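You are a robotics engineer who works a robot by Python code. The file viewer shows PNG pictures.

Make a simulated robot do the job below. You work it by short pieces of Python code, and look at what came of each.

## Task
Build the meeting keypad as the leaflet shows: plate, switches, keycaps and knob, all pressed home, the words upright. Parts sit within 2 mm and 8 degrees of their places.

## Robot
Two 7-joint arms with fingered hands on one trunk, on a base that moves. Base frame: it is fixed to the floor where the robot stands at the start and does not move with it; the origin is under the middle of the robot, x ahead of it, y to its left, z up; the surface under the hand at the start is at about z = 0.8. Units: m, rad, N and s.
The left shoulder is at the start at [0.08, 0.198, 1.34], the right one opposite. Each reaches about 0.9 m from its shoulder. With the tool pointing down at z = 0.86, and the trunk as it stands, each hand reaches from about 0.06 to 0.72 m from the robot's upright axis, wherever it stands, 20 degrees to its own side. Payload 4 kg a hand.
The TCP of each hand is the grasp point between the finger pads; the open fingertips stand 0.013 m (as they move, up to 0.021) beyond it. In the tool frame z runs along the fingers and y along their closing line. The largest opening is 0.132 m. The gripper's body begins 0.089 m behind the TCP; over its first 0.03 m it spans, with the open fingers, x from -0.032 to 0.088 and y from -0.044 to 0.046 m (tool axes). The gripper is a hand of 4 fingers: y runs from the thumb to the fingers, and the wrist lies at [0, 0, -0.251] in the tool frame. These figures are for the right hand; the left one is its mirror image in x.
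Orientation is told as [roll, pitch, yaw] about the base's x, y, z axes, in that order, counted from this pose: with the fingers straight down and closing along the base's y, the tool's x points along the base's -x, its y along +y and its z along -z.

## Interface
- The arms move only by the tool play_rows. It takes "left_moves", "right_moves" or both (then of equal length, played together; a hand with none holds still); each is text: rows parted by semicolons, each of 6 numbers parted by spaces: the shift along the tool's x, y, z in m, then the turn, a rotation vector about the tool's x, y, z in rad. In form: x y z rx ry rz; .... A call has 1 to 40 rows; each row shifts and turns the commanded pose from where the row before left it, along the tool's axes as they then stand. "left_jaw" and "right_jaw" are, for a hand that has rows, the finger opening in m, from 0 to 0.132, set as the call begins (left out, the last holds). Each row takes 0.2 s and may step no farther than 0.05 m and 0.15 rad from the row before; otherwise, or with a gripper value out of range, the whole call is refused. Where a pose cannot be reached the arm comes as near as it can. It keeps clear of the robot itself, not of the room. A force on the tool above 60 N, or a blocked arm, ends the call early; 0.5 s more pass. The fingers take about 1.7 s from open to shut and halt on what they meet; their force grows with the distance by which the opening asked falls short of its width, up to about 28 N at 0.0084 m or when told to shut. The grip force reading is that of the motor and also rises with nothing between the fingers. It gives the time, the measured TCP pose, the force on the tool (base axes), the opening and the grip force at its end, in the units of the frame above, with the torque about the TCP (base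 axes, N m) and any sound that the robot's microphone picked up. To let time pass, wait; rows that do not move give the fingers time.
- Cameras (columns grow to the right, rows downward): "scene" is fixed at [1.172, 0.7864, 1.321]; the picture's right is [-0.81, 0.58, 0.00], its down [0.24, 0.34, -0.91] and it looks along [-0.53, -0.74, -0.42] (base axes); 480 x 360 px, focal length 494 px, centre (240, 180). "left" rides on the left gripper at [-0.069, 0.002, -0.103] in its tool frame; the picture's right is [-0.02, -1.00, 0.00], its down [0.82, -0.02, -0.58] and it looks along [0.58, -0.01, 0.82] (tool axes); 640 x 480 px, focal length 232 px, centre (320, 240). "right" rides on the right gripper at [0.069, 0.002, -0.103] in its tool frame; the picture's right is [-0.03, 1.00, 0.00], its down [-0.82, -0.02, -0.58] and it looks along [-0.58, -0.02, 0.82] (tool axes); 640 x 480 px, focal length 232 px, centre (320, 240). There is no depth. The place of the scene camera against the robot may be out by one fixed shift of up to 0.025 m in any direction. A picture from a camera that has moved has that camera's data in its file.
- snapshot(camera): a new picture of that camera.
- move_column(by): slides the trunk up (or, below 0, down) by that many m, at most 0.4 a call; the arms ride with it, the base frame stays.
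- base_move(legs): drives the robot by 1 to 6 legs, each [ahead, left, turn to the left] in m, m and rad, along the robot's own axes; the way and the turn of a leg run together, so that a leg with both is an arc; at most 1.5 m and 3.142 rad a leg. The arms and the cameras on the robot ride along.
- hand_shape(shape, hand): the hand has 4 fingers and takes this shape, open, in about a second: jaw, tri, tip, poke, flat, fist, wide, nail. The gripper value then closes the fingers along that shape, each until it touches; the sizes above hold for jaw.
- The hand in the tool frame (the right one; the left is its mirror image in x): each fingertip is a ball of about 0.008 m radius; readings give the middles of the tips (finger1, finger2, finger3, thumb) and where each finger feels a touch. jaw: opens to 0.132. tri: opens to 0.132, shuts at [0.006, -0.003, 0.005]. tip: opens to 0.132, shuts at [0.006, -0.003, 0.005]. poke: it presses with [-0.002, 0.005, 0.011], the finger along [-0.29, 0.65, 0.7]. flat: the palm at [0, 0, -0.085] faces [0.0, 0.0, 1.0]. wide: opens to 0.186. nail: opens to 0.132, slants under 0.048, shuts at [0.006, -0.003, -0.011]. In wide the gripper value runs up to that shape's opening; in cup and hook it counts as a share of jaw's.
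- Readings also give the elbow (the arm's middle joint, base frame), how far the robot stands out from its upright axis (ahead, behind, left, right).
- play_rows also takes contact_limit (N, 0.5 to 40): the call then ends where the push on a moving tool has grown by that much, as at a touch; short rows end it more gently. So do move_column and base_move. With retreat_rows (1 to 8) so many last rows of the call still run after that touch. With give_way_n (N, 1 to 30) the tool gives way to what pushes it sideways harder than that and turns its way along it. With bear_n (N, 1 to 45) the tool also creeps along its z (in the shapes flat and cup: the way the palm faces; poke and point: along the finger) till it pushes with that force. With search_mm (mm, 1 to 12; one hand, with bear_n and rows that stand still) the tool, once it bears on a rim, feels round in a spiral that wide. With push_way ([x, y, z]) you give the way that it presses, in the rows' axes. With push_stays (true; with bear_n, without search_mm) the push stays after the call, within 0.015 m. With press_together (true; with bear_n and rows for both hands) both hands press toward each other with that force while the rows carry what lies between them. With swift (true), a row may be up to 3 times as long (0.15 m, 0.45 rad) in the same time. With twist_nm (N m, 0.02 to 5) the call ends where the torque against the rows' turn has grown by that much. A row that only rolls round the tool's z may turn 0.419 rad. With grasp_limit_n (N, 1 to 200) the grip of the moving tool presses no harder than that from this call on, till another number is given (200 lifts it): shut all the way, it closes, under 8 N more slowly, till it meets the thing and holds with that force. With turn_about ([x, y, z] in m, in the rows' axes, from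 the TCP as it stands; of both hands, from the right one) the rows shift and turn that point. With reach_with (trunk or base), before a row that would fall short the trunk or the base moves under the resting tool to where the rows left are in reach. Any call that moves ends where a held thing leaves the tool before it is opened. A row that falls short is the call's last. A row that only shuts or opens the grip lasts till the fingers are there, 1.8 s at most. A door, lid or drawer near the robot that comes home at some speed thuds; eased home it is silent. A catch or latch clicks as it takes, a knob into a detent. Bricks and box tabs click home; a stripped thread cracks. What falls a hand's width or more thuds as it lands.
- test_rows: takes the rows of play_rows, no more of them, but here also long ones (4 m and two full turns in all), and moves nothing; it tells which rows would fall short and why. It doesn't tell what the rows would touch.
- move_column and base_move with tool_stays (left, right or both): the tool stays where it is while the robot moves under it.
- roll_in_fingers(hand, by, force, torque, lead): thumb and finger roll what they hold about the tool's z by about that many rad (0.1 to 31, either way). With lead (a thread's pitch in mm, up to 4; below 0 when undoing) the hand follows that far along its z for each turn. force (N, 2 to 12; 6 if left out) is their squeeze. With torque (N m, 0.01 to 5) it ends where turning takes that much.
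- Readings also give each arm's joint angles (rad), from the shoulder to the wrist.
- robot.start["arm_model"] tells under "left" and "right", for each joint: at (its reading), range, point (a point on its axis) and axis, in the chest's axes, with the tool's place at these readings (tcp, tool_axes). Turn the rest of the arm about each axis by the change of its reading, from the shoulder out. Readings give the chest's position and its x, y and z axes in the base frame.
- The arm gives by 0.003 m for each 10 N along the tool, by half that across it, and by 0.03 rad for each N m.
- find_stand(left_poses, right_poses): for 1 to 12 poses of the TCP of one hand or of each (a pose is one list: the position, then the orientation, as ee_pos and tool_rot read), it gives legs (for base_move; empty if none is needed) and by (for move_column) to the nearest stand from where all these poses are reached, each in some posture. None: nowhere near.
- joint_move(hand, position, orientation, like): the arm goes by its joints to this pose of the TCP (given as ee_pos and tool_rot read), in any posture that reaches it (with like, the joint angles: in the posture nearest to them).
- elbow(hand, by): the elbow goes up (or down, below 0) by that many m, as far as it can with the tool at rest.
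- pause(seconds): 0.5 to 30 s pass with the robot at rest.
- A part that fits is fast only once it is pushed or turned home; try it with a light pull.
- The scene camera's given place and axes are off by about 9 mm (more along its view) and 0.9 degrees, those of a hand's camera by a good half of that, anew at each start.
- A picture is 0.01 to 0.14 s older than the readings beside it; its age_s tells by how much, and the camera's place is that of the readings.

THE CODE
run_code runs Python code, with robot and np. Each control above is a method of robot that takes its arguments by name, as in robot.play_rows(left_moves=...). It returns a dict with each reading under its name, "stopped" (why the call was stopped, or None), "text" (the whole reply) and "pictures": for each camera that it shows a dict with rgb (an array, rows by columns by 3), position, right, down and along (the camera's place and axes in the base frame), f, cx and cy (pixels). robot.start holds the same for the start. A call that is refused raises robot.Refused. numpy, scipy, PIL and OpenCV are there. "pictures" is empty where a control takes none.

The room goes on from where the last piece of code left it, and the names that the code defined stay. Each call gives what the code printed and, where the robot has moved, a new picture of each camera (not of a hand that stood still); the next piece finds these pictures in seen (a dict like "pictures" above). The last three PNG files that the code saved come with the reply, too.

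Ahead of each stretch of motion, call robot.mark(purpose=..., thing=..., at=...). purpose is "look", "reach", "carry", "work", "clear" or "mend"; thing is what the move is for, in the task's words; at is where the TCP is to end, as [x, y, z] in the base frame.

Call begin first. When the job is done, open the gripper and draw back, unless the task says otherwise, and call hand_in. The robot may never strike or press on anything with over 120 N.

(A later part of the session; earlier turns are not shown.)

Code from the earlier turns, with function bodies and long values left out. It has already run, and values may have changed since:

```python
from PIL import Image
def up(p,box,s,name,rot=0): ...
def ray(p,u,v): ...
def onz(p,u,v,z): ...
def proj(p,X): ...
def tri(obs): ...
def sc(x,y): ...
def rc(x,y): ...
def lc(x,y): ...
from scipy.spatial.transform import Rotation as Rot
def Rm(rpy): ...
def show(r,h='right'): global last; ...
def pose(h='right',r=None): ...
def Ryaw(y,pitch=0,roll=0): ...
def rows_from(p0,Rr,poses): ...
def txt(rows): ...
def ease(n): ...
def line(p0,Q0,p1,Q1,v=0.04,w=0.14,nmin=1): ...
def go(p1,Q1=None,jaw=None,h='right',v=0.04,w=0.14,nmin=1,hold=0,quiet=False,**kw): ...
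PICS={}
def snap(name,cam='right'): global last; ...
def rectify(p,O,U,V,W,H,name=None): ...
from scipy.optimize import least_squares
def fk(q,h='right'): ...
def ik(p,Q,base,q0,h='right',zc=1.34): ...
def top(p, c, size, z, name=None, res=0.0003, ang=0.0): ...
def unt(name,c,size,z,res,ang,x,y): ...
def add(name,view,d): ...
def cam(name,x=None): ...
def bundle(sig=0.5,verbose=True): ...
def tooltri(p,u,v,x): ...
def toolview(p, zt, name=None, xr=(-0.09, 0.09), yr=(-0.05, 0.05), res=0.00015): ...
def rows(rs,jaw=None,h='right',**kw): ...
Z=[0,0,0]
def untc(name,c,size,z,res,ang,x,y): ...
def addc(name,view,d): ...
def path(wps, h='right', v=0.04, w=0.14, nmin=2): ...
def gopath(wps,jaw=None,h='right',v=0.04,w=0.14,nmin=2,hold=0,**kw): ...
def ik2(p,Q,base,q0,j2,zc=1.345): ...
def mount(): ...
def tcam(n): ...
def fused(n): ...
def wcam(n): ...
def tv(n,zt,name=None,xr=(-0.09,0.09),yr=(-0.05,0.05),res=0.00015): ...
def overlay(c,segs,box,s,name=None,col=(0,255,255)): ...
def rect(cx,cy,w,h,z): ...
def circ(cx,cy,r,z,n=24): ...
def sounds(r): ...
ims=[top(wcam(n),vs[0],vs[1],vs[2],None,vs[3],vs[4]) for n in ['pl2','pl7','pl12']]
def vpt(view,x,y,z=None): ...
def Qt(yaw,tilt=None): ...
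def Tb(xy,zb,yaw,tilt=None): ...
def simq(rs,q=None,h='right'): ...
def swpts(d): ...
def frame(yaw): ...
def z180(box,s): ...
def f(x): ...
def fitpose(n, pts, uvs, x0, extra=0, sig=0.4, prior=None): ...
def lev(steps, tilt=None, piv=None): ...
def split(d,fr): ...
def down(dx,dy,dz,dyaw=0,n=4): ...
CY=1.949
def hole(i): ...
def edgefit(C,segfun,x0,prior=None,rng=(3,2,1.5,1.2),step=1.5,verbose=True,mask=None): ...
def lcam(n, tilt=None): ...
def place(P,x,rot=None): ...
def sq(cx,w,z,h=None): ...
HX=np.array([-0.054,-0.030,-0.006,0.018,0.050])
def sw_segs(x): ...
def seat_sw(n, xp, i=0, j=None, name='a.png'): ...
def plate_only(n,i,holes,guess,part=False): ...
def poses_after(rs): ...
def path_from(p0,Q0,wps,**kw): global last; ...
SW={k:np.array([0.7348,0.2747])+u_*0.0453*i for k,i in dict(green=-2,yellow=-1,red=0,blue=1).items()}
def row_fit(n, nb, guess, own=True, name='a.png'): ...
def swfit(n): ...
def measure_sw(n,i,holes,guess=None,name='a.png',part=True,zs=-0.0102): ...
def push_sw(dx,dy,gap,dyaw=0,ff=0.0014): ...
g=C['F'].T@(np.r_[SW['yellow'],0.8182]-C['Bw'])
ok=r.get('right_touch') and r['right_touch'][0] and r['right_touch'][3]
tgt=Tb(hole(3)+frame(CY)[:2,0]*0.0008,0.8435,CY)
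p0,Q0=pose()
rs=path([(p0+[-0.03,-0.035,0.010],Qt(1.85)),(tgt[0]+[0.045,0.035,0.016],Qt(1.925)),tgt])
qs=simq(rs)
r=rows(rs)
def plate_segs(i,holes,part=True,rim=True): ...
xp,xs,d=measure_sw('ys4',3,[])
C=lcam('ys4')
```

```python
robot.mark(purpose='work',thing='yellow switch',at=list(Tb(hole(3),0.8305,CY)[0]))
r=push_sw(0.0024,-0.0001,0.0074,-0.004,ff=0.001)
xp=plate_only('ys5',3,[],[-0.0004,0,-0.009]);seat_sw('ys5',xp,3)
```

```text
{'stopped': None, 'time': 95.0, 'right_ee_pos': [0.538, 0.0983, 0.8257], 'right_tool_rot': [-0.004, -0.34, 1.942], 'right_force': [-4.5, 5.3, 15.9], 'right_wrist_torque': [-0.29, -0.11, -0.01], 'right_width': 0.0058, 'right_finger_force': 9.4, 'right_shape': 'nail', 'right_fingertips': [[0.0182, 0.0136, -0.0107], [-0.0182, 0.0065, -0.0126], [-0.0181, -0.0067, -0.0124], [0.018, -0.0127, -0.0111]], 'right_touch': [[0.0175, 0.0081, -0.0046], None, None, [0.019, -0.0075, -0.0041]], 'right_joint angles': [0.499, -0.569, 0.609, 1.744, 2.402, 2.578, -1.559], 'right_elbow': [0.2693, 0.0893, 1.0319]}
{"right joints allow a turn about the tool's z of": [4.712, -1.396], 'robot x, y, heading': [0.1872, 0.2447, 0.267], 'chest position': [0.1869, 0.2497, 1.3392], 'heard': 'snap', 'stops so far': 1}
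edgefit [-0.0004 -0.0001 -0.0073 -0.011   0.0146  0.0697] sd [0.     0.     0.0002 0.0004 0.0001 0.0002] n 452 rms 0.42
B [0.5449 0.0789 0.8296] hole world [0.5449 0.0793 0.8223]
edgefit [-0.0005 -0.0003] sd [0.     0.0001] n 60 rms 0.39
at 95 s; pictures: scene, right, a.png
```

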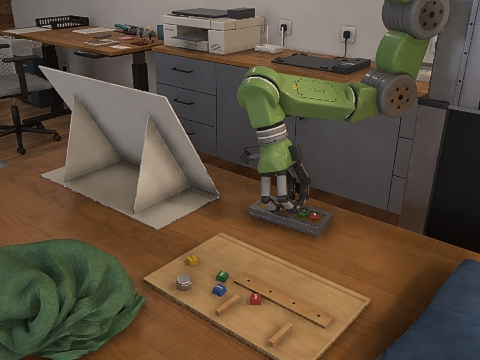

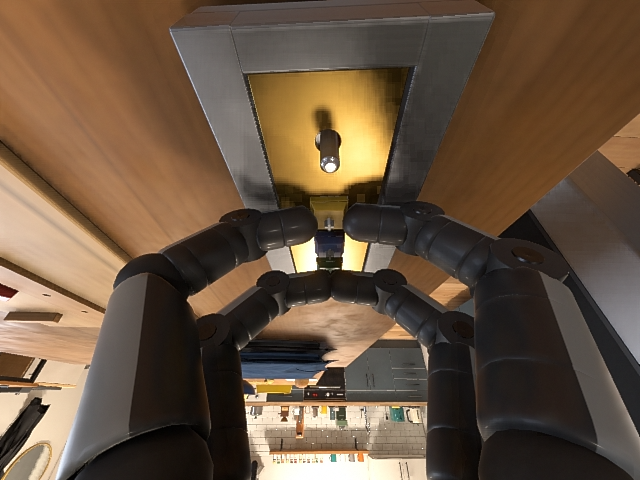

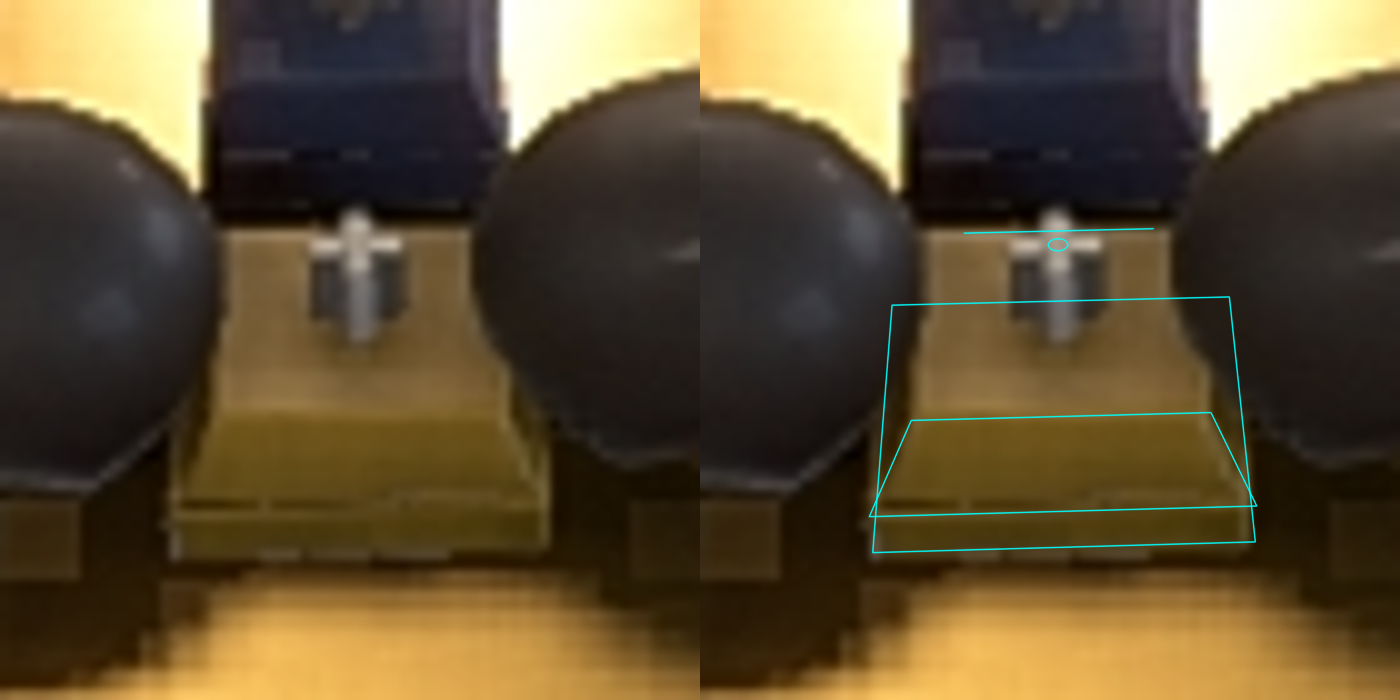

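```python
robot.mark(purpose='clear',thing='yellow switch',at=list(Tb(hole(3),0.848,CY)[0]))
r=rows(lev([(-0.001,0,0.0045),(0,0,0.006),(0,0,0.012)]),jaw=0.018)
xp=plate_only('ys6',3,[],[0.0005,0,-0.0265])
for j in [2,3]: seat_sw('ys6',xp,3,j)
up(PICS['ys6'],(280,140,380,280),7,'a.png',180)
ims=[]
CAP0={'red':(0.770,0.2765),'green':(0.7725,0.199),'blue':(0.7985,0.228),'yellow':(0.794,0.1255)}
for k,n in [('red','ys1'),('green','bs1'),('blue','bs1'),('yellow','pl2')]:
    ims.append(top(wcam(n),CAP0[k],(0.05,0.05),0.817,None,0.0001,0.0))
ims2=[top(wcam('tray2'),CAP0[k],(0.05,0.05),0.817,None,0.0001,0.0) for k in ['red','green','blue','yellow']]
Image.fromarray(np.vstack([np.hstack(ims),np.hstack(ims2)])).save('b.png')
```

```text
{'stopped': None, 'time': 96.0, 'right_ee_pos': [0.5388, 0.0973, 0.8416], 'right_tool_rot': [0.002, -0.346, 1.941], 'right_force': [0.0, 0.0, -0.1], 'right_wrist_torque': [0.01, 0.01, 0.01], 'right_width': 0.0152, 'right_finger_force': 0.0, 'right_shape': 'nail', 'right_fingertips': [[0.0179, 0.017, -0.0102], [-0.0182, 0.0155, -0.0122], [-0.0177, -0.0155, -0.0128], [0.0177, -0.0168, -0.0108]], 'right_joint angles': [0.499, -0.59, 0.66, 1.765, 2.295, 2.716, -1.656], 'right_elbow': [0.2725, 0.0873, 1.0337]}
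{"right joints allow a turn about the tool's z of": [4.712, -1.396], 'robot x, y, heading': [0.1873, 0.2446, 0.267], 'chest position': [0.1901, 0.248, 1.3388], 'stops so far': 1}
Traceback (most recent call last):
  File "code61", line 4, in <module>
    xp=plate_only('ys6',3,[],[0.0005,0,-0.0265])
  File "code45", line 5, in plate_only
    xp=edgefit(C,plate_segs(i,holes,part),list(guess)+[0,0.0146,0.0713],rng=(4,3,2,1.2),prior=lambda x:[(x[4]-0.0146)/0.00005,(x[5]-0.0713)/0.0001])
  File "code38", line 29, in edgefit
    s=least_squares(f,x,loss='soft_l1',x_scale=0.001);x=s.x
  File "code38", line 26, in f
    sg=np.array(segfun(x));q=proj(C,sg[I,0]+(sg[I,1]-sg[I,0])*Ss)
                                    ~~^^^^^
IndexError: arrays used as indices must be of integer (or boolean) type
at 96 s; pictures: scene, right
```

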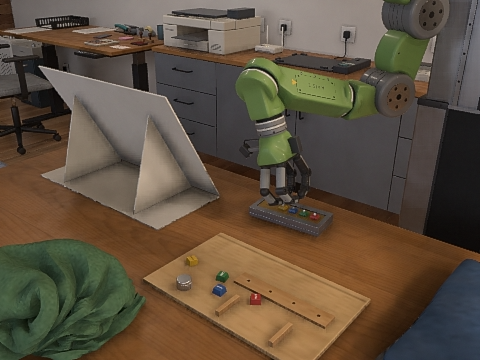

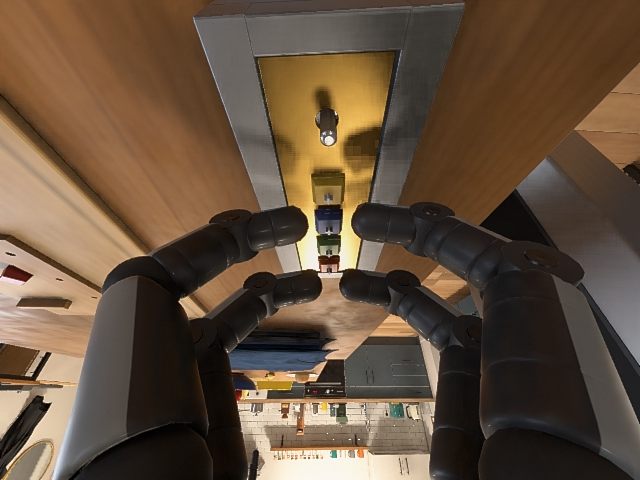

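```python
def case_segs(i):
    def fn(x):
        sg=[]
        for sy in(-1,1): sg.append(([-0.01,sy*0.0356,0.0025],[min(0.052,0.076-HX[i]),sy*0.0356,0.0025]))
        sg.append(([0.0702-HX[i],-0.018,0.0015],[0.0702-HX[i],0.018,0.0015]))
        c_=circ(0.050-HX[i],0,0.0042,0,12);sg+=[(c_[k],c_[k+1]) for k in(2,3,8,9)]
        return place(np.array(sg).reshape(-1,3),x).reshape(-1,2,3)
    return fn
C=lcam('ys6');g=C['F'].T@(np.r_[hole(3),0.8208]-C['Bw']);print(g)
xp=edgefit(C,case_segs(3),np.r_[g,0],rng=(8,5,3,1.5))
print(C['Bw']+C['F']@xp[:3])
for j in [2,3]: seat_sw('ys6',xp,3,j)
sg=list(case_segs(3)(xp))+[place(rect(HX[j]-HX[3],0,.0156,.0156,0)[1:3],xp) for j in range(4)]+[place(circ(HX[j]-HX[3],0,.0005,0.010),xp) for j in range(4)]
bx=np.array((280,100,380,280))
Image.fromarray(np.hstack([overlay(C,sg,bx,6),overlay(C,[],bx,6)])).rotate(180).save('a.png')
ims=[]
CAP0={'red':(0.770,0.2765),'green':(0.7725,0.199),'blue':(0.7985,0.228),'yellow':(0.794,0.1255)}
for k,n in [('red','ys1'),('green','bs1'),('blue','bs1'),('yellow','pl2')]:
    ims.append(top(wcam(n),CAP0[k],(0.05,0.05),0.817,None,0.000125,0.0))
ims2=[top(wcam('tray2'),CAP0[k],(0.05,0.05),0.817,None,0.000125,0.0) for k in ['red','green','blue','yellow']]
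Image.fromarray(np.vstack([np.hstack(ims),np.hstack(ims2)])).save('b.png')
```

```text
[-0.0028  0.0002 -0.0262]
edgefit [-0.0018 -0.0003 -0.0249 -0.0076] sd [0.    0.    0.    0.001] n 290 rms 0.38
[0.5452 0.0792 0.8221]
edgefit [0.0009 0.0001] sd [0.0001 0.0002] n 42 rms 0.32
edgefit [0.0011 0.0004] sd [0.0001 0.0001] n 54 rms 0.36
at 96 s; pictures: a.png, b.png
```

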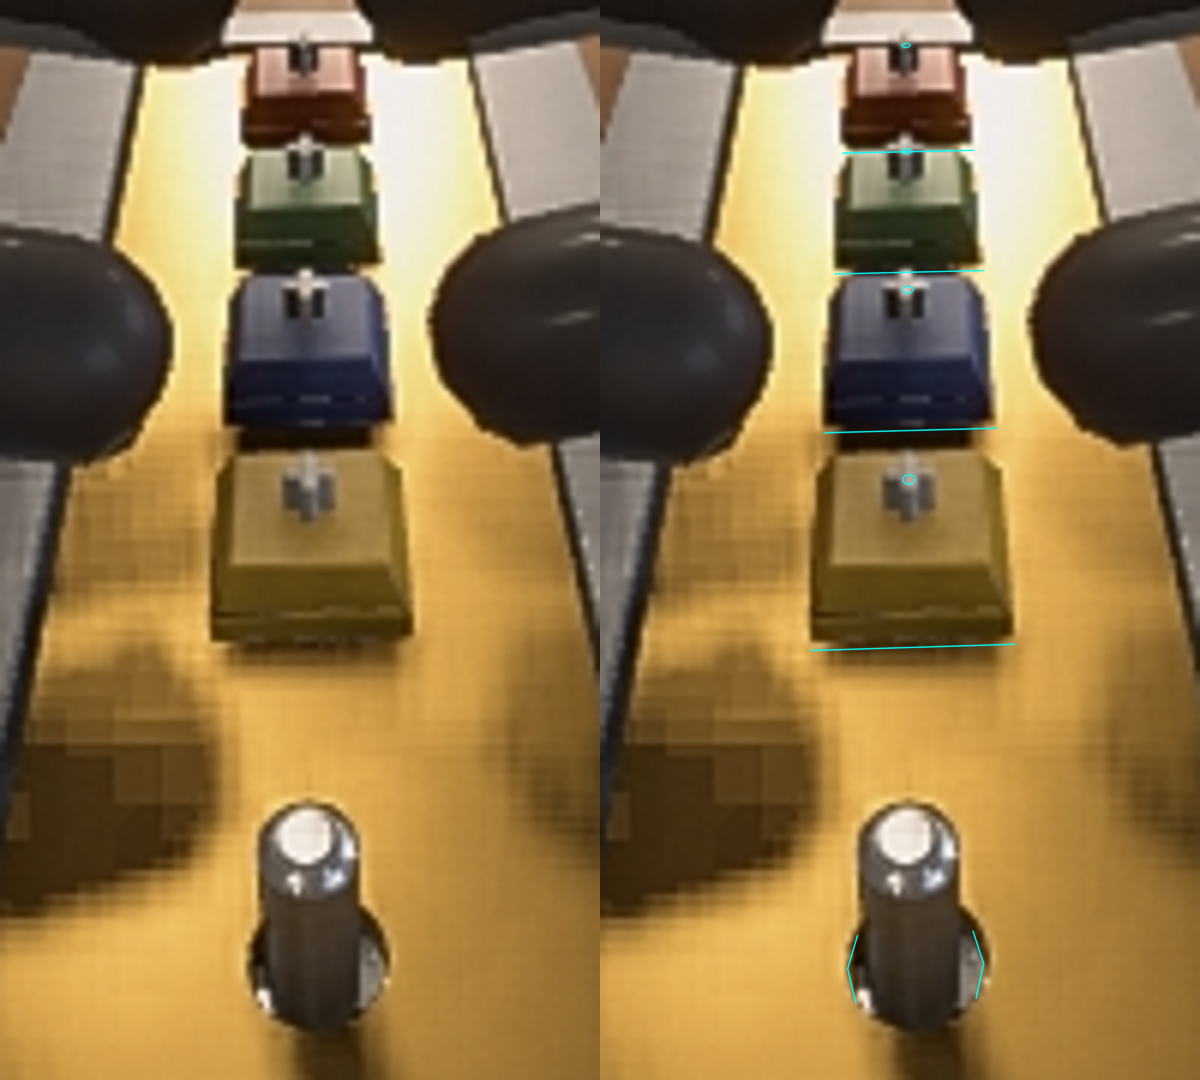

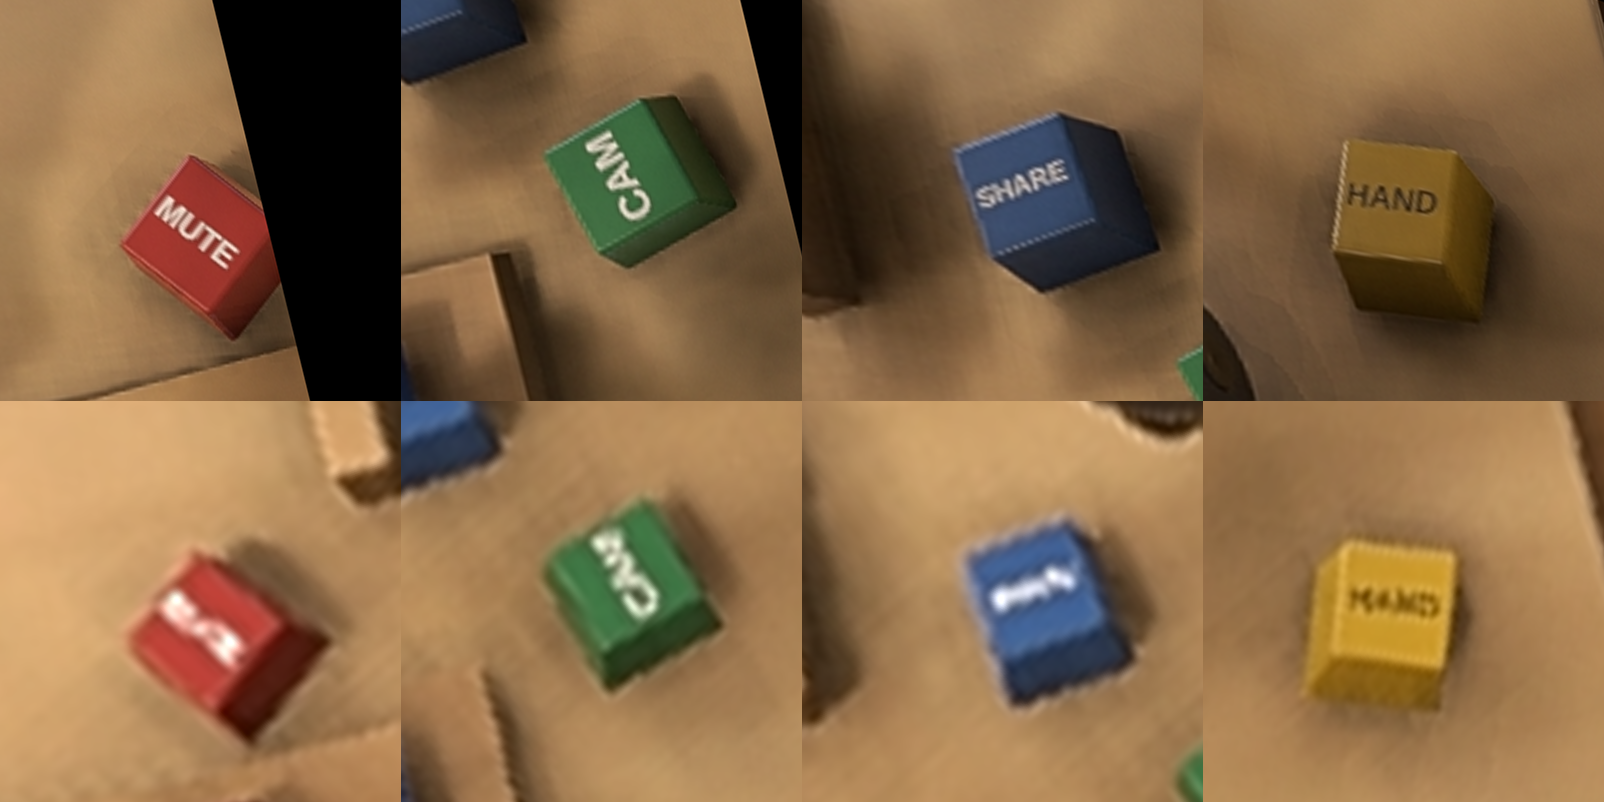

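```python
def untw(name,c,size,z,res,ang,x,y): return proj(wcam(name),vpt((c,size,z,res,ang),x,y))
def Rz(a): return Rot.from_euler('z',a).as_matrix()
# corners named in the cap's own frame: a = up (far) , b = left
CO={'green':('bs1',2.09,[((544-401,155),(1,-1,1)),((640-401,100),(-1,-1,1)),((692-401,192),(-1,1,1)),((598-401,245),(1,1,1)),((676-401,96),(-1,-1,0)),((736-401,205),(-1,1,0)),((627-401,268),(1,1,0))]),
'blue':('bs1',0.35,[((954-802,151),(1,1,1)),((1058-802,113),(1,-1,1)),((1096-802,218),(-1,-1,1)),((993-802,255),(-1,1,1)),((1116-802,130),(1,-1,0)),((1159-802,249),(-1,-1,0)),((1041-802,292),(-1,1,0))]),
'yellow':('pl2',-0.09,[((1345-1203,141),(1,1,1)),((1456-1203,151),(1,-1,1)),((1443-1203,262),(-1,-1,1)),((1333-1203,252),(-1,1,1)),((1494-1203,200),(1,-1,0)),((1481-1203,321),(-1,-1,0)),((1357-1203,310),(-1,1,0))]),
'red':('ys1',-0.66,[((190,155),(1,1,1)),((121,243),(-1,1,1)),((210,312),(-1,-1,1)),((234,339),(-1,-1,0))])}
ks=list(CO)
def f(x):
    r=[]
    for i,k in enumerate(ks):
        n,_,ob=CO[k];C=wcam(n)
        for xy,(a_,b_,t_) in ob:
            w=x[0] if t_ else x[1]
            P=np.r_[x[3+3*i:5+3*i],0.808]+Rz(x[5+3*i])@[a_*w/2,b_*w/2,t_*x[2]]
            r.append(proj(C,P)-untw(n,CAP0[k],(0.05,0.05),0.817,0.000125,0,*xy))
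    return np.concatenate(r)
s=least_squares(f,np.r_[0.014,0.018,0.0095,np.concatenate([np.r_[CAP0[k],CO[k][1]] for k in ks])],x_scale=0.001)
print(s.x[:3],np.sqrt(np.mean(s.fun**2)));CAP={k:s.x[3+3*i:6+3*i] for i,k in enumerate(ks)};print(CAP)
vb=((0.79,0.25),(0.12,0.10),0.816,0.00015,0.0)
Image.fromarray(np.vstack([np.hstack([top(wcam(n),vb[0],vb[1],vb[2],None,vb[3],vb[4]) for n in nn]) for nn in (['tray1','tray2'],['rs1','bs1'])])).save('a.png')
vk=((0.85,0.185),(0.07,0.07),0.808,0.00015,0.0)
Image.fromarray(np.hstack([top(wcam(n),vk[0],vk[1],vk[2],None,vk[3],vk[4]) for n in ['tray3','pl1','pl4']])).save('b.png')
```

```text
[0.0136 0.0173 0.0101] 0.47824780720406546
{'green': array([0.7757, 0.1962, 2.0846]), 'blue': array([0.8   , 0.2243, 0.3472]), 'yellow': array([ 0.793 ,  0.1261, -0.0979]), 'red': array([ 0.7656,  0.2762, -0.6618])}
at 96 s; pictures: a.png, b.png
```

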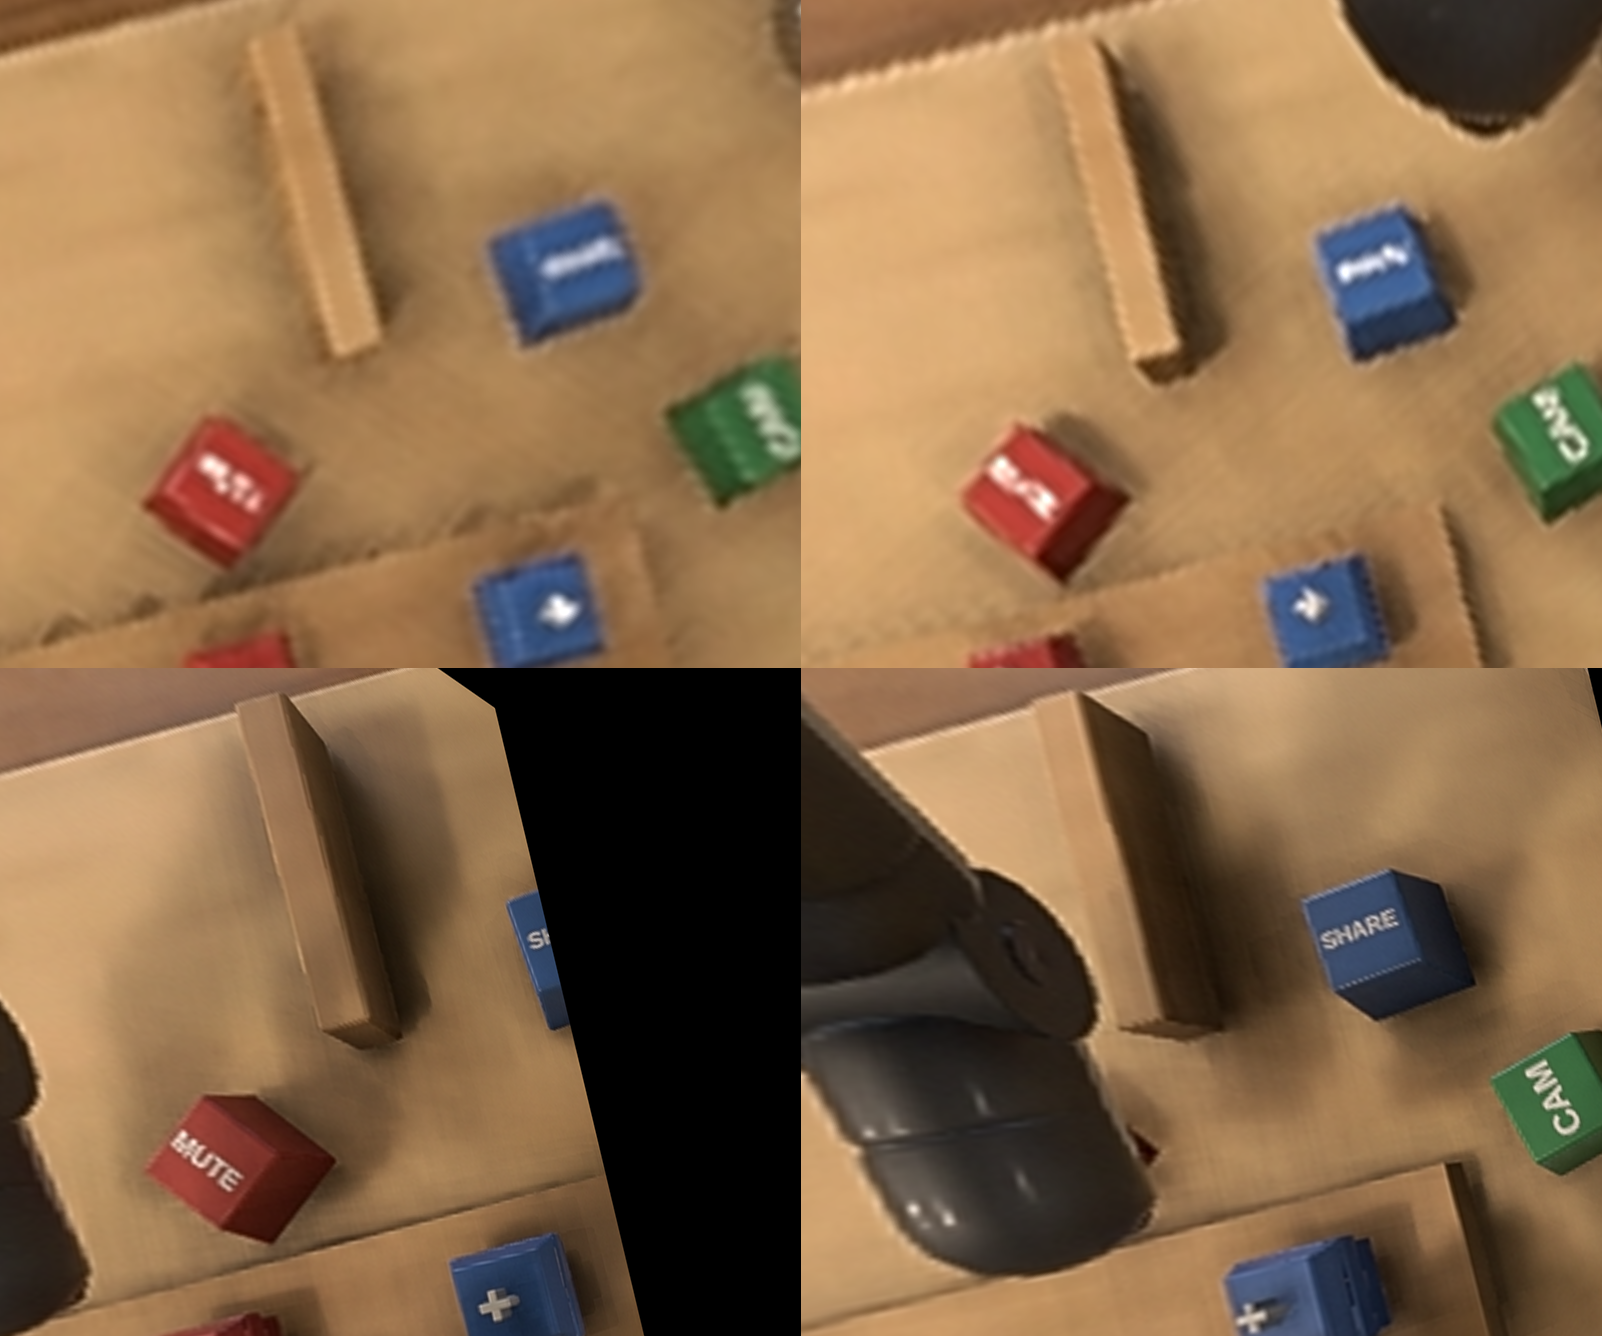

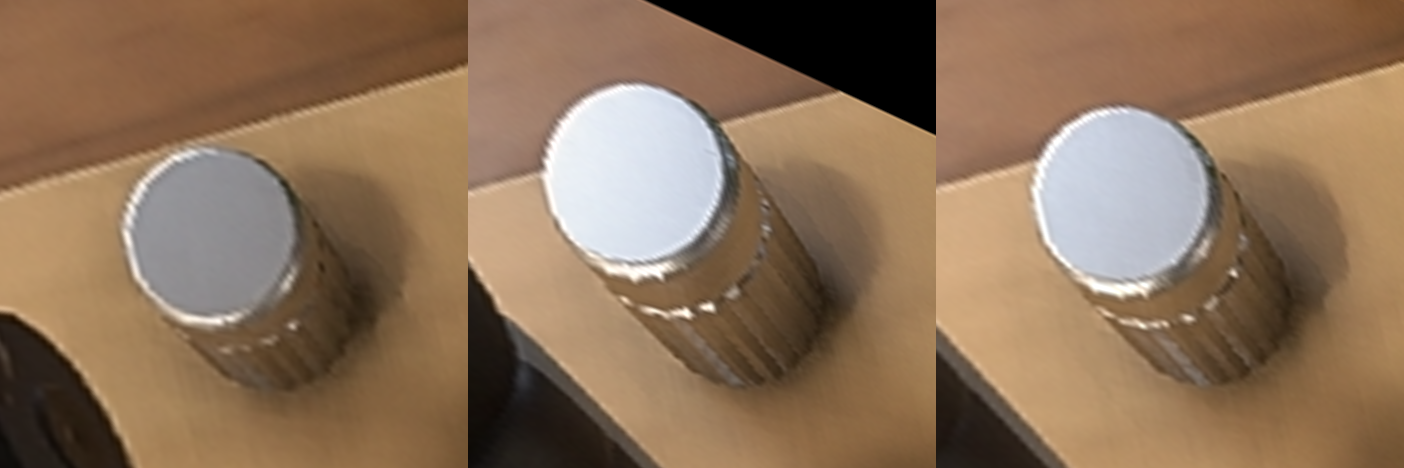

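```python
CAP['red'][:2]=[0.7659,0.2764]
CW=[0.0138,0.0176,0.0101]
def cap_segs(x,free=False):
    wt,wb,h=CW[0]/2,CW[1]/2,CW[2]
    T=lambda a,b:np.array([a*wt,b*wt,h]);Bo=lambda a,b:np.array([a*wb,b*wb,0])
    sg=[(T(1,1),T(1,-1)),(Bo(1,1),Bo(1,-1)),(T(1,1),Bo(1,1)),(T(1,-1),Bo(1,-1))]
    if free: sg+=[(T(-1,1),T(-1,-1)),(T(1,1),T(-1,1)),(T(1,-1),T(-1,-1)),(Bo(1,1),Bo(-.5,1)),(Bo(1,-1),Bo(-.5,-1))]
    else: sg+=[(T(-1,.65),T(-1,-.65)),(Bo(1,1),Bo(.35,1)),(Bo(1,-1),Bo(.35,-1))]
    return place(np.array(sg).reshape(-1,3),x,x[4:6] if len(x)>4 else None).reshape(-1,2,3)
def cap_fit(n,k,name='a.png'):
    snap(n);C=lcam(n);g=C['F'].T@(np.r_[CAP[k][:2],0.808]-C['Bw']);print('guess',g)
    x=edgefit(C,lambda x:cap_segs(x,True),np.r_[g,0],rng=(4,3,2,1.2),prior=lambda x:[(x[2]-g[2])/0.0003])
    print('cap world',C['Bw']+C['F']@x[:3])
    bx=np.array((270,110,390,260))
    Image.fromarray(np.hstack([overlay(C,list(cap_segs(x,True)),bx,6),overlay(C,[],bx,6)])).rotate(180).save(name);return x
yw=CAP['red'][2]+np.pi/2
tgt=Tb(CAP['red'],0.838,yw)
robot.mark(purpose='reach',thing='red keycap',at=list(Tb(CAP['red'],0.821,yw)[0]))
p0,Q0=pose()
rs=path([(p0+[0.03,0.02,0.012],Qt(1.8)),(tgt[0]+[-0.03,-0.025,0.012],Qt(yw+0.12)),tgt]);qs=simq(rs);print(len(rs),np.round(qs.min(0),2),np.round(qs.max(0),2),np.round(qs[-1],2))
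print(robot.test_rows(right_moves=txt(rs))['text'])
r=rows(rs,jaw=0.019)
x=cap_fit('rc1','red')
```

```text
11 [-0.08 -0.55  0.14  1.47  2.32  1.85 -1.57] [0.47 0.22 0.63 1.84 2.74 2.71 0.44] [-0.08  0.22  0.14  1.47  2.74  1.85  0.44]
every row is in reach
right fingertips at the last pose, as now bent (base frame): [[0.752, 0.287, 0.839], [0.774, 0.312, 0.853], [0.798, 0.294, 0.853], [0.779, 0.266, 0.839]]
{'stopped': None, 'time': 98.7, 'right_ee_pos': [0.7774, 0.2935, 0.8357], 'right_tool_rot': [0.001, -0.354, 0.91], 'right_force': [0.3, 0.5, -0.6], 'right_wrist_torque': [0.03, 0.0, 0.03], 'right_width': 0.0188, 'right_finger_force': 0.0, 'right_shape': 'nail', 'right_fingertips': [[0.0176, 0.0182, -0.0107], [-0.018, 0.0177, -0.0107], [-0.0179, -0.0168, -0.0111], [0.0191, -0.018, -0.011]], 'right_joint angles': [-0.084, 0.201, 0.157, 1.473, 2.74, 1.85, 0.445], 'right_elbow': [0.4361, 0.122, 1.0314]}
{"right joints allow a turn about the tool's z of": [2.443, -3.491], 'robot x, y, heading': [0.1872, 0.2447, 0.267], 'chest position': [0.1921, 0.2494, 1.3386], 'stops so far': 1}
guess [ 0.0003 -0.0018 -0.0318]
edgefit [-0.0015 -0.0031 -0.0333 -0.0004] sd [0.0003 0.0001 0.0003 0.0096] n 117 rms 0.48
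cap world [0.768  0.2771 0.8065]
at 99 s; pictures: scene, right, a.png
```

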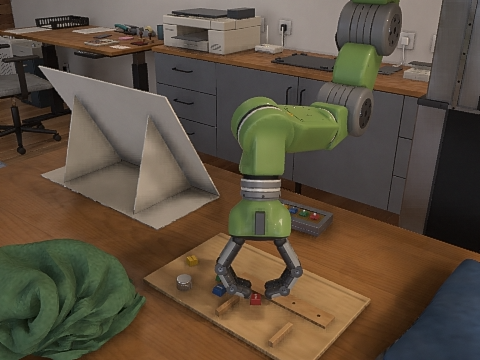

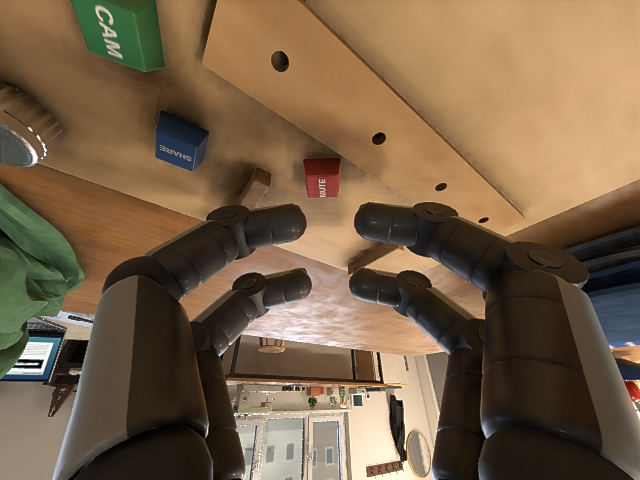

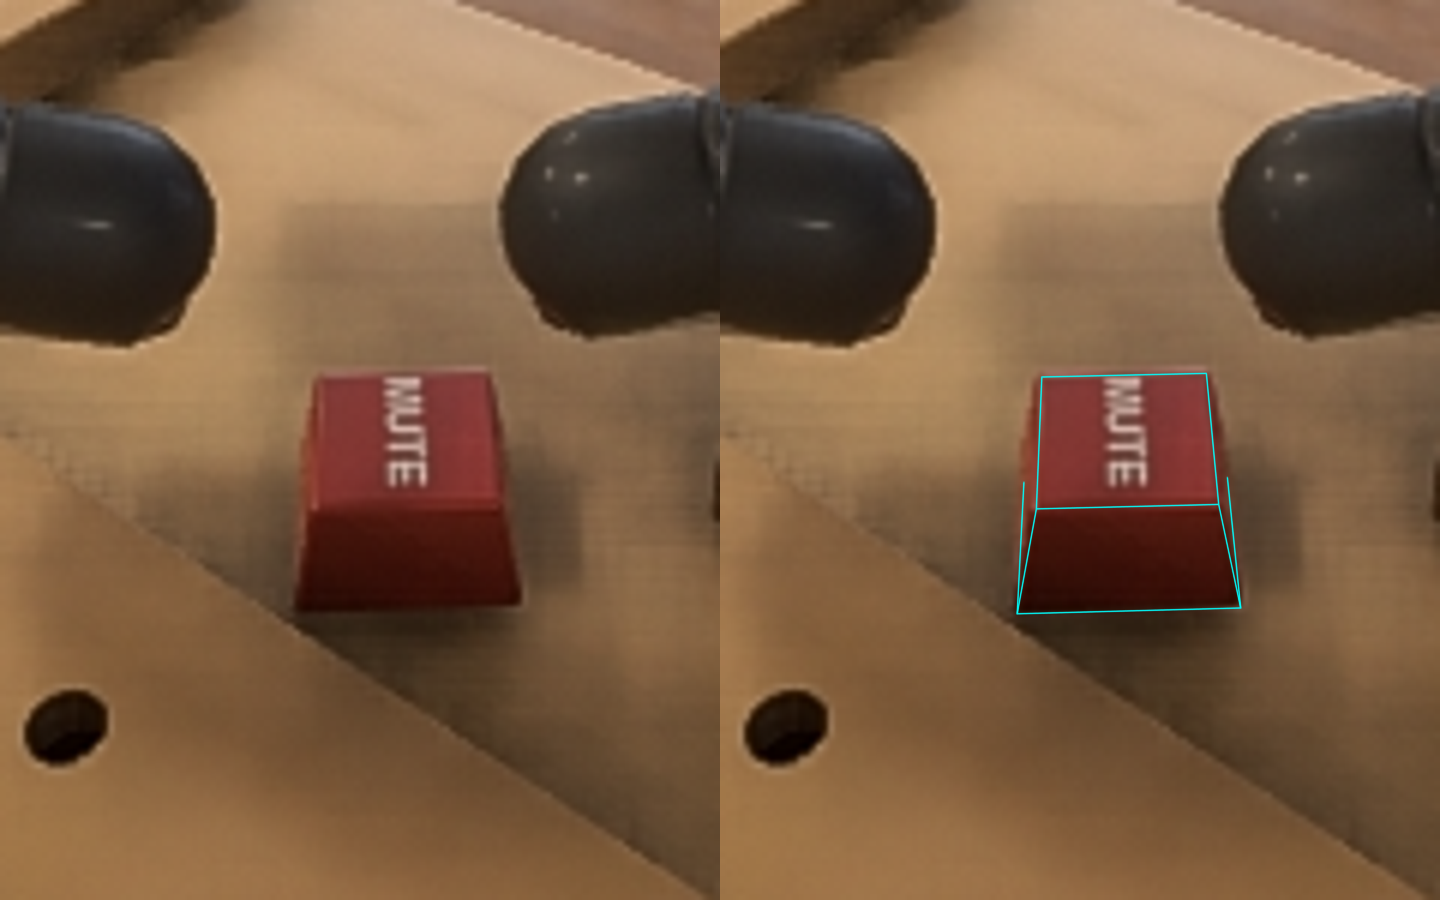

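```python
def blob(n,u,v,r=9):
    im=PICS[n]['rgb'].astype(float).mean(2);u0,v0=int(u),int(v);sub=im[v0-r:v0+r+1,u0-r:u0+r+1]
    bg=np.median(np.r_[sub[0],sub[-1],sub[:,0],sub[:,-1]]);w=np.clip((bg*0.8-sub)/(bg*0.25),0,1)
    yy,xx=np.mgrid[-r:r+1,-r:r+1];return np.array([u0+0.5+(w*xx).sum()/w.sum(),v0+0.5+(w*yy).sum()/w.sum()])
C=lcam('rc1');hs=[blob('rc1',280,61,14),blob('rc1',378,138,11),blob('rc1',441,187,9),blob('rc1',483,220,7)];print(hs)
s=least_squares(lambda x:(proj(C,place([[0.0453*k,0,0] for k in(1,0,-1,-2)],x))-hs).ravel(),[0.02,0.02,-0.027,-0.9],x_scale=0.001);print(s.x,s.fun,C['Bw']+C['F']@s.x[:3])
zh=s.x[2]
# same holes in the picture over the yellow switch, against that switch's flange
C2=lcam('ys1');h2=[blob('ys1',324,58,14),blob('ys1',324,229,7)]
s2=least_squares(lambda x:(proj(C2,place([[0.0453*k,0,0] for k in(1,-1)],x))-h2).ravel(),[0.0,0.0,-0.029,0],x_scale=0.001);print(s2.x,C2['Bw']+C2['F']@s2.x[:3])
def sil(x):
    wt,wb,h=x[4]/2,x[5]/2,x[6]
    T=lambda a,b:np.array([a*wt,b*wt,h]);Bo=lambda a,b:np.array([a*wb,b*wb,0])
    sg=[(T(1,1),T(1,-1)),(Bo(1,1),Bo(1,-1)),(T(-1,1),T(-1,-1)),(Bo(1,1),Bo(-.5,1)),(Bo(1,-1),Bo(-.5,-1))]
    return place(np.array(sg).reshape(-1,3),x).reshape(-1,2,3)
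x=edgefit(C,sil,[0,-0.003,zh-0.005,0,0.0143,0.018,0.010],prior=lambda x:[(x[2]-zh+0.005)/0.00002])
bx=np.array((290,140,360,215));Image.fromarray(overlay(C,list(sil(x)),bx,12)).rotate(180).save('a.png')
for uv in [(258,168),(271,173),(253,179),(268,184)]:
    o,d=ray(C,*uv);print(uv,o+d*(zh-0.005-o[2])/d[2],o+d*(zh+0.003-o[2])/d[2])
```

```text
[array([280.1566,  61.5071]), array([378.9615, 138.7261]), array([441.0637, 187.0785]), array([482.322 , 222.1869])]
[ 0.02    0.0206 -0.0273 -0.916 ] [ 0.159  -0.3232 -0.0977  0.3845 -0.5212  0.8044  0.4598 -0.9034] [0.7361 0.2746 0.8125]
[ 0.0019 -0.0019 -0.0299  0.0089] [0.7228 0.3185 0.8118]
edgefit [-0.0006 -0.0031 -0.0323 -0.0187  0.014   0.0169  0.0099] sd [0.0001 0.0001 0.     0.0097 0.0001 0.0001 0.0001] n 79 rms 0.26
(258, 168) [ 0.0034 -0.0342 -0.0323] [ 0.0095 -0.0315 -0.0243]
(271, 173) [ 0.0002 -0.0285 -0.0323] [ 0.0066 -0.0263 -0.0243]
(253, 179) [-0.0033 -0.0384 -0.0323] [ 0.0034 -0.0353 -0.0243]
(268, 184) [-0.0068 -0.0315 -0.0323] [ 0.0002 -0.029  -0.0243]
at 99 s; pictures: a.png
```

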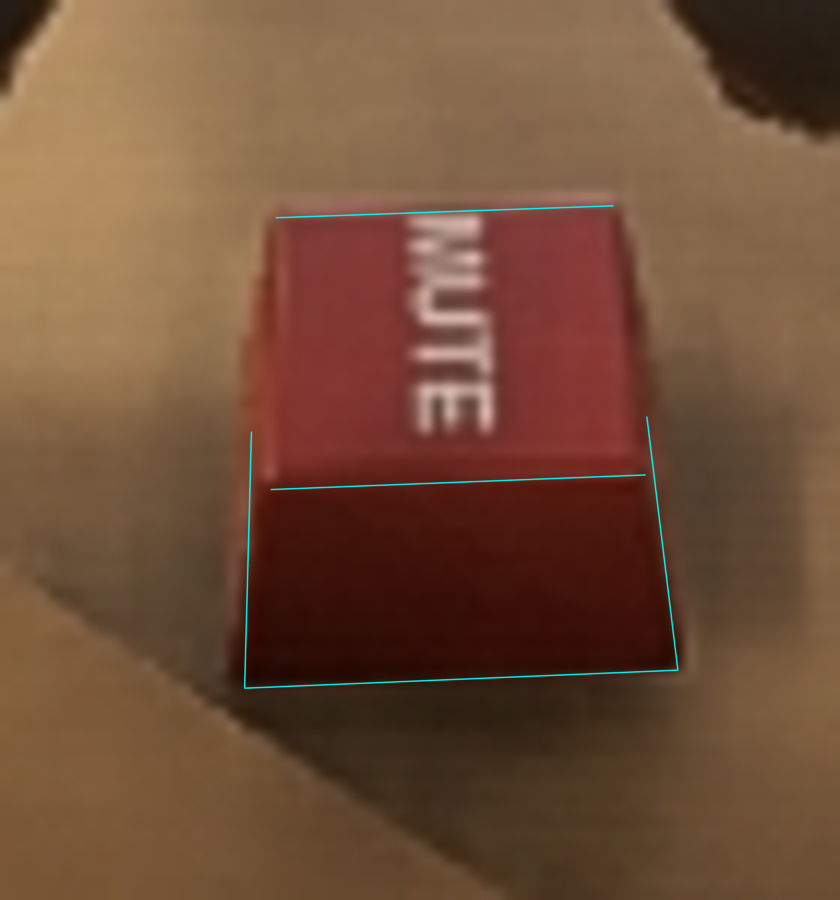

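```python
CW=[0.0143,0.0178,0.0102]
r=rows(lev([(-0.0003,-0.0008,-0.004),(-0.0002,-0.0005,-0.005),(0,0,-0.004),(0,0,-0.003),(0,0,-0.0018),(0,0,-0.001)]),contact_limit=3.0)
snap('rc2')
up(PICS['rc2'],(240,150,420,270),7,'a.png',180)
```

```text
{'stopped': "stopped in row 6 (right hand): the force on the tool changed by as much as was asked; the commanded pose now lies on the row's line, as far along as the tool got", 'time': 100.4, 'right_ee_pos': [0.7812, 0.2925, 0.8201], 'right_tool_rot': [-0.001, -0.351, 0.911], 'right_force': [-0.1, 0.0, 1.0], 'right_wrist_torque': [-0.05, -0.04, 0.02], 'right_width': 0.019, 'right_finger_force': 0.0, 'right_shape': 'nail', 'right_fingertips': [[0.0176, 0.0182, -0.0107], [-0.018, 0.0177, -0.0107], [-0.0179, -0.0168, -0.0111], [0.0195, -0.0164, -0.0107]], 'right_touch': [None, None, None, [0.022, -0.0232, -0.0062]], 'right_joint angles': [-0.08, 0.215, 0.131, 1.435, 2.773, 1.784, 0.463], 'right_elbow': [0.4378, 0.1195, 1.0301]}
{"right joints allow a turn about the tool's z of": [2.443, -3.491], 'robot x, y, heading': [0.1872, 0.2447, 0.267], 'chest position': [0.1919, 0.2492, 1.3386], 'stops so far': 1, 'stopped in row 6 (right hand)': "the force on the tool changed by as much as was asked; the commanded pose now lies on the row's line, as far along as the tool got"}
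at 100 s; pictures: scene, right, a.png
```

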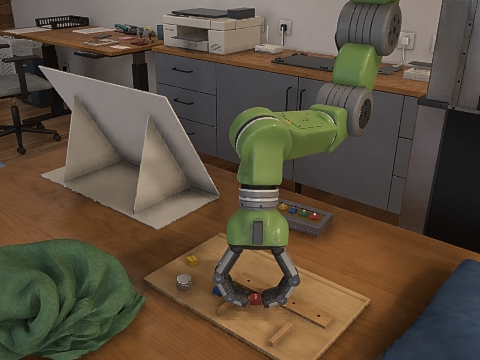

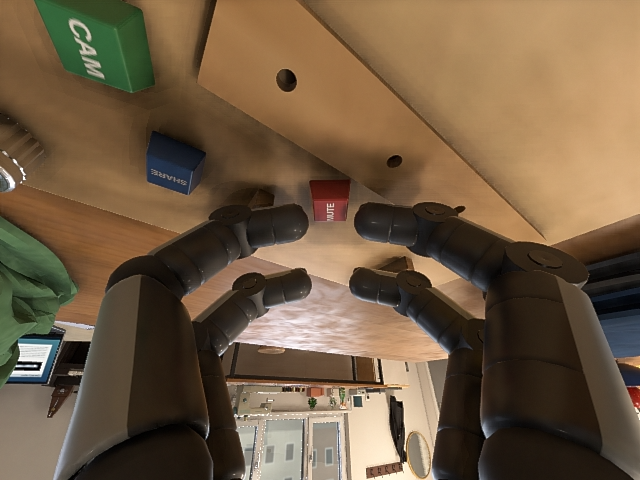

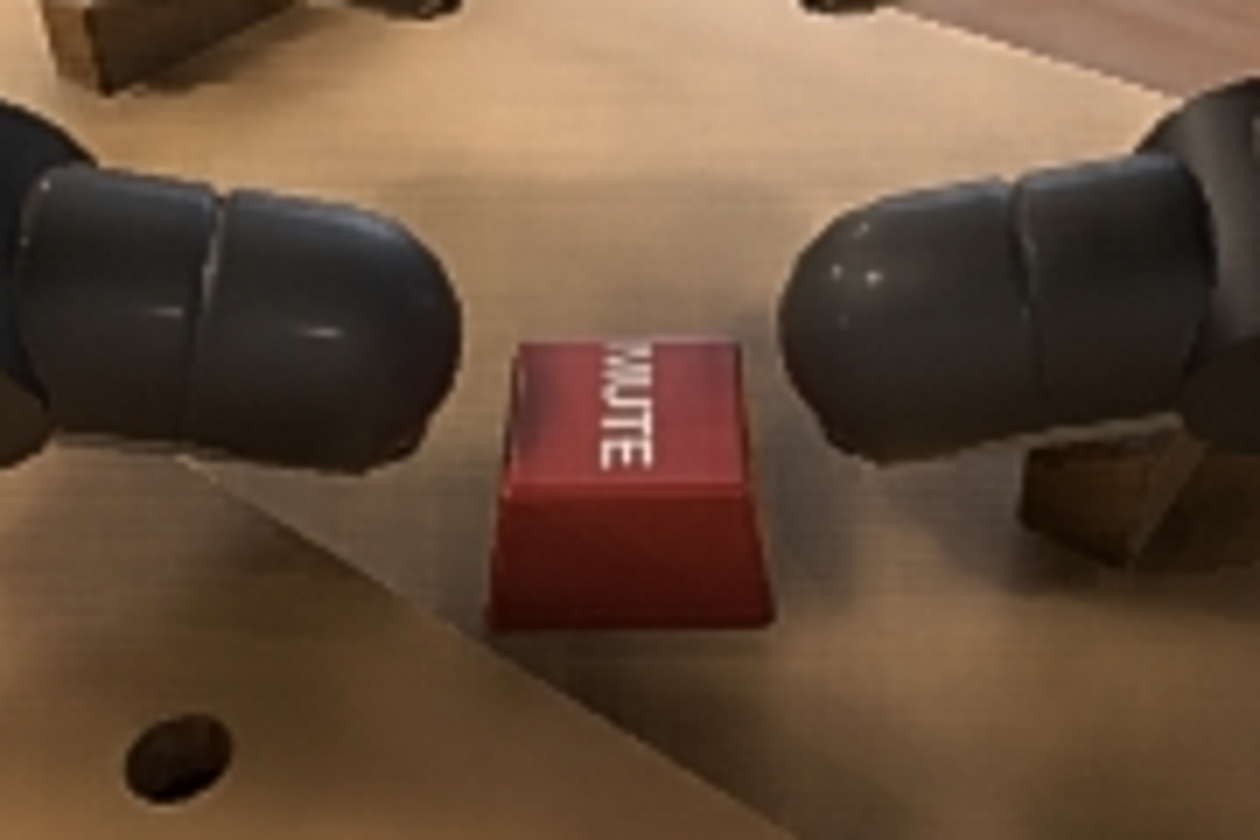

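```python
C=lcam('rc2');hs=[blob('rc2',287,80,16),blob('rc2',394,161,12)]
s=least_squares(lambda x:(proj(C,place([[0.0453*k,0,0] for k in(1,0)],x))-hs).ravel(),[0.02,0.02,-0.012,-0.9],x_scale=0.001);print('holder',s.x)
r=rows(lev([(0,0.002,0),(0,0.0015,-0.001),(0,0,-0.001),(0,0,-0.0008)]),jaw=0.0155,contact_limit=3.0)
snap('rc3')
C=lcam('rc3');o=edgefit(C,lambda x:cap_segs(x,False),[0,-0.002,-0.0135,0],rng=(4,3,2,1.2),prior=lambda x:[(x[0]+0.0003)/0.0004])
up(PICS['rc3'],(240,150,420,270),7,'a.png',180)
```

```text
holder [ 0.0203  0.0237 -0.0118 -0.912 ]
{'stopped': None, 'time': 101.4, 'right_ee_pos': [0.7767, 0.2941, 0.8196], 'right_tool_rot': [-0.002, -0.355, 0.913], 'right_force': [-0.1, 0.2, 2.3], 'right_wrist_torque': [-0.07, -0.01, 0.02], 'right_width': 0.0141, 'right_finger_force': 0.0, 'right_shape': 'nail', 'right_fingertips': [[0.017, 0.0159, -0.0092], [-0.018, 0.0149, -0.0117], [-0.0176, -0.0156, -0.0112], [0.0193, -0.0153, -0.0107]], 'right_touch': [None, None, None, [0.0201, -0.0288, -0.0071]], 'right_joint angles': [-0.086, 0.206, 0.131, 1.442, 2.775, 1.778, 0.469], 'right_elbow': [0.4356, 0.1213, 1.028]}
{"right joints allow a turn about the tool's z of": [2.443, -3.491], 'robot x, y, heading': [0.1872, 0.2447, 0.267], 'chest position': [0.1916, 0.2492, 1.3387], 'stops so far': 1}
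edgefit [-0.001  -0.0008 -0.0142  0.0148] sd [0.0003 0.0001 0.0003 0.0113] n 96 rms 0.5
at 101 s; pictures: scene, right, a.png
```

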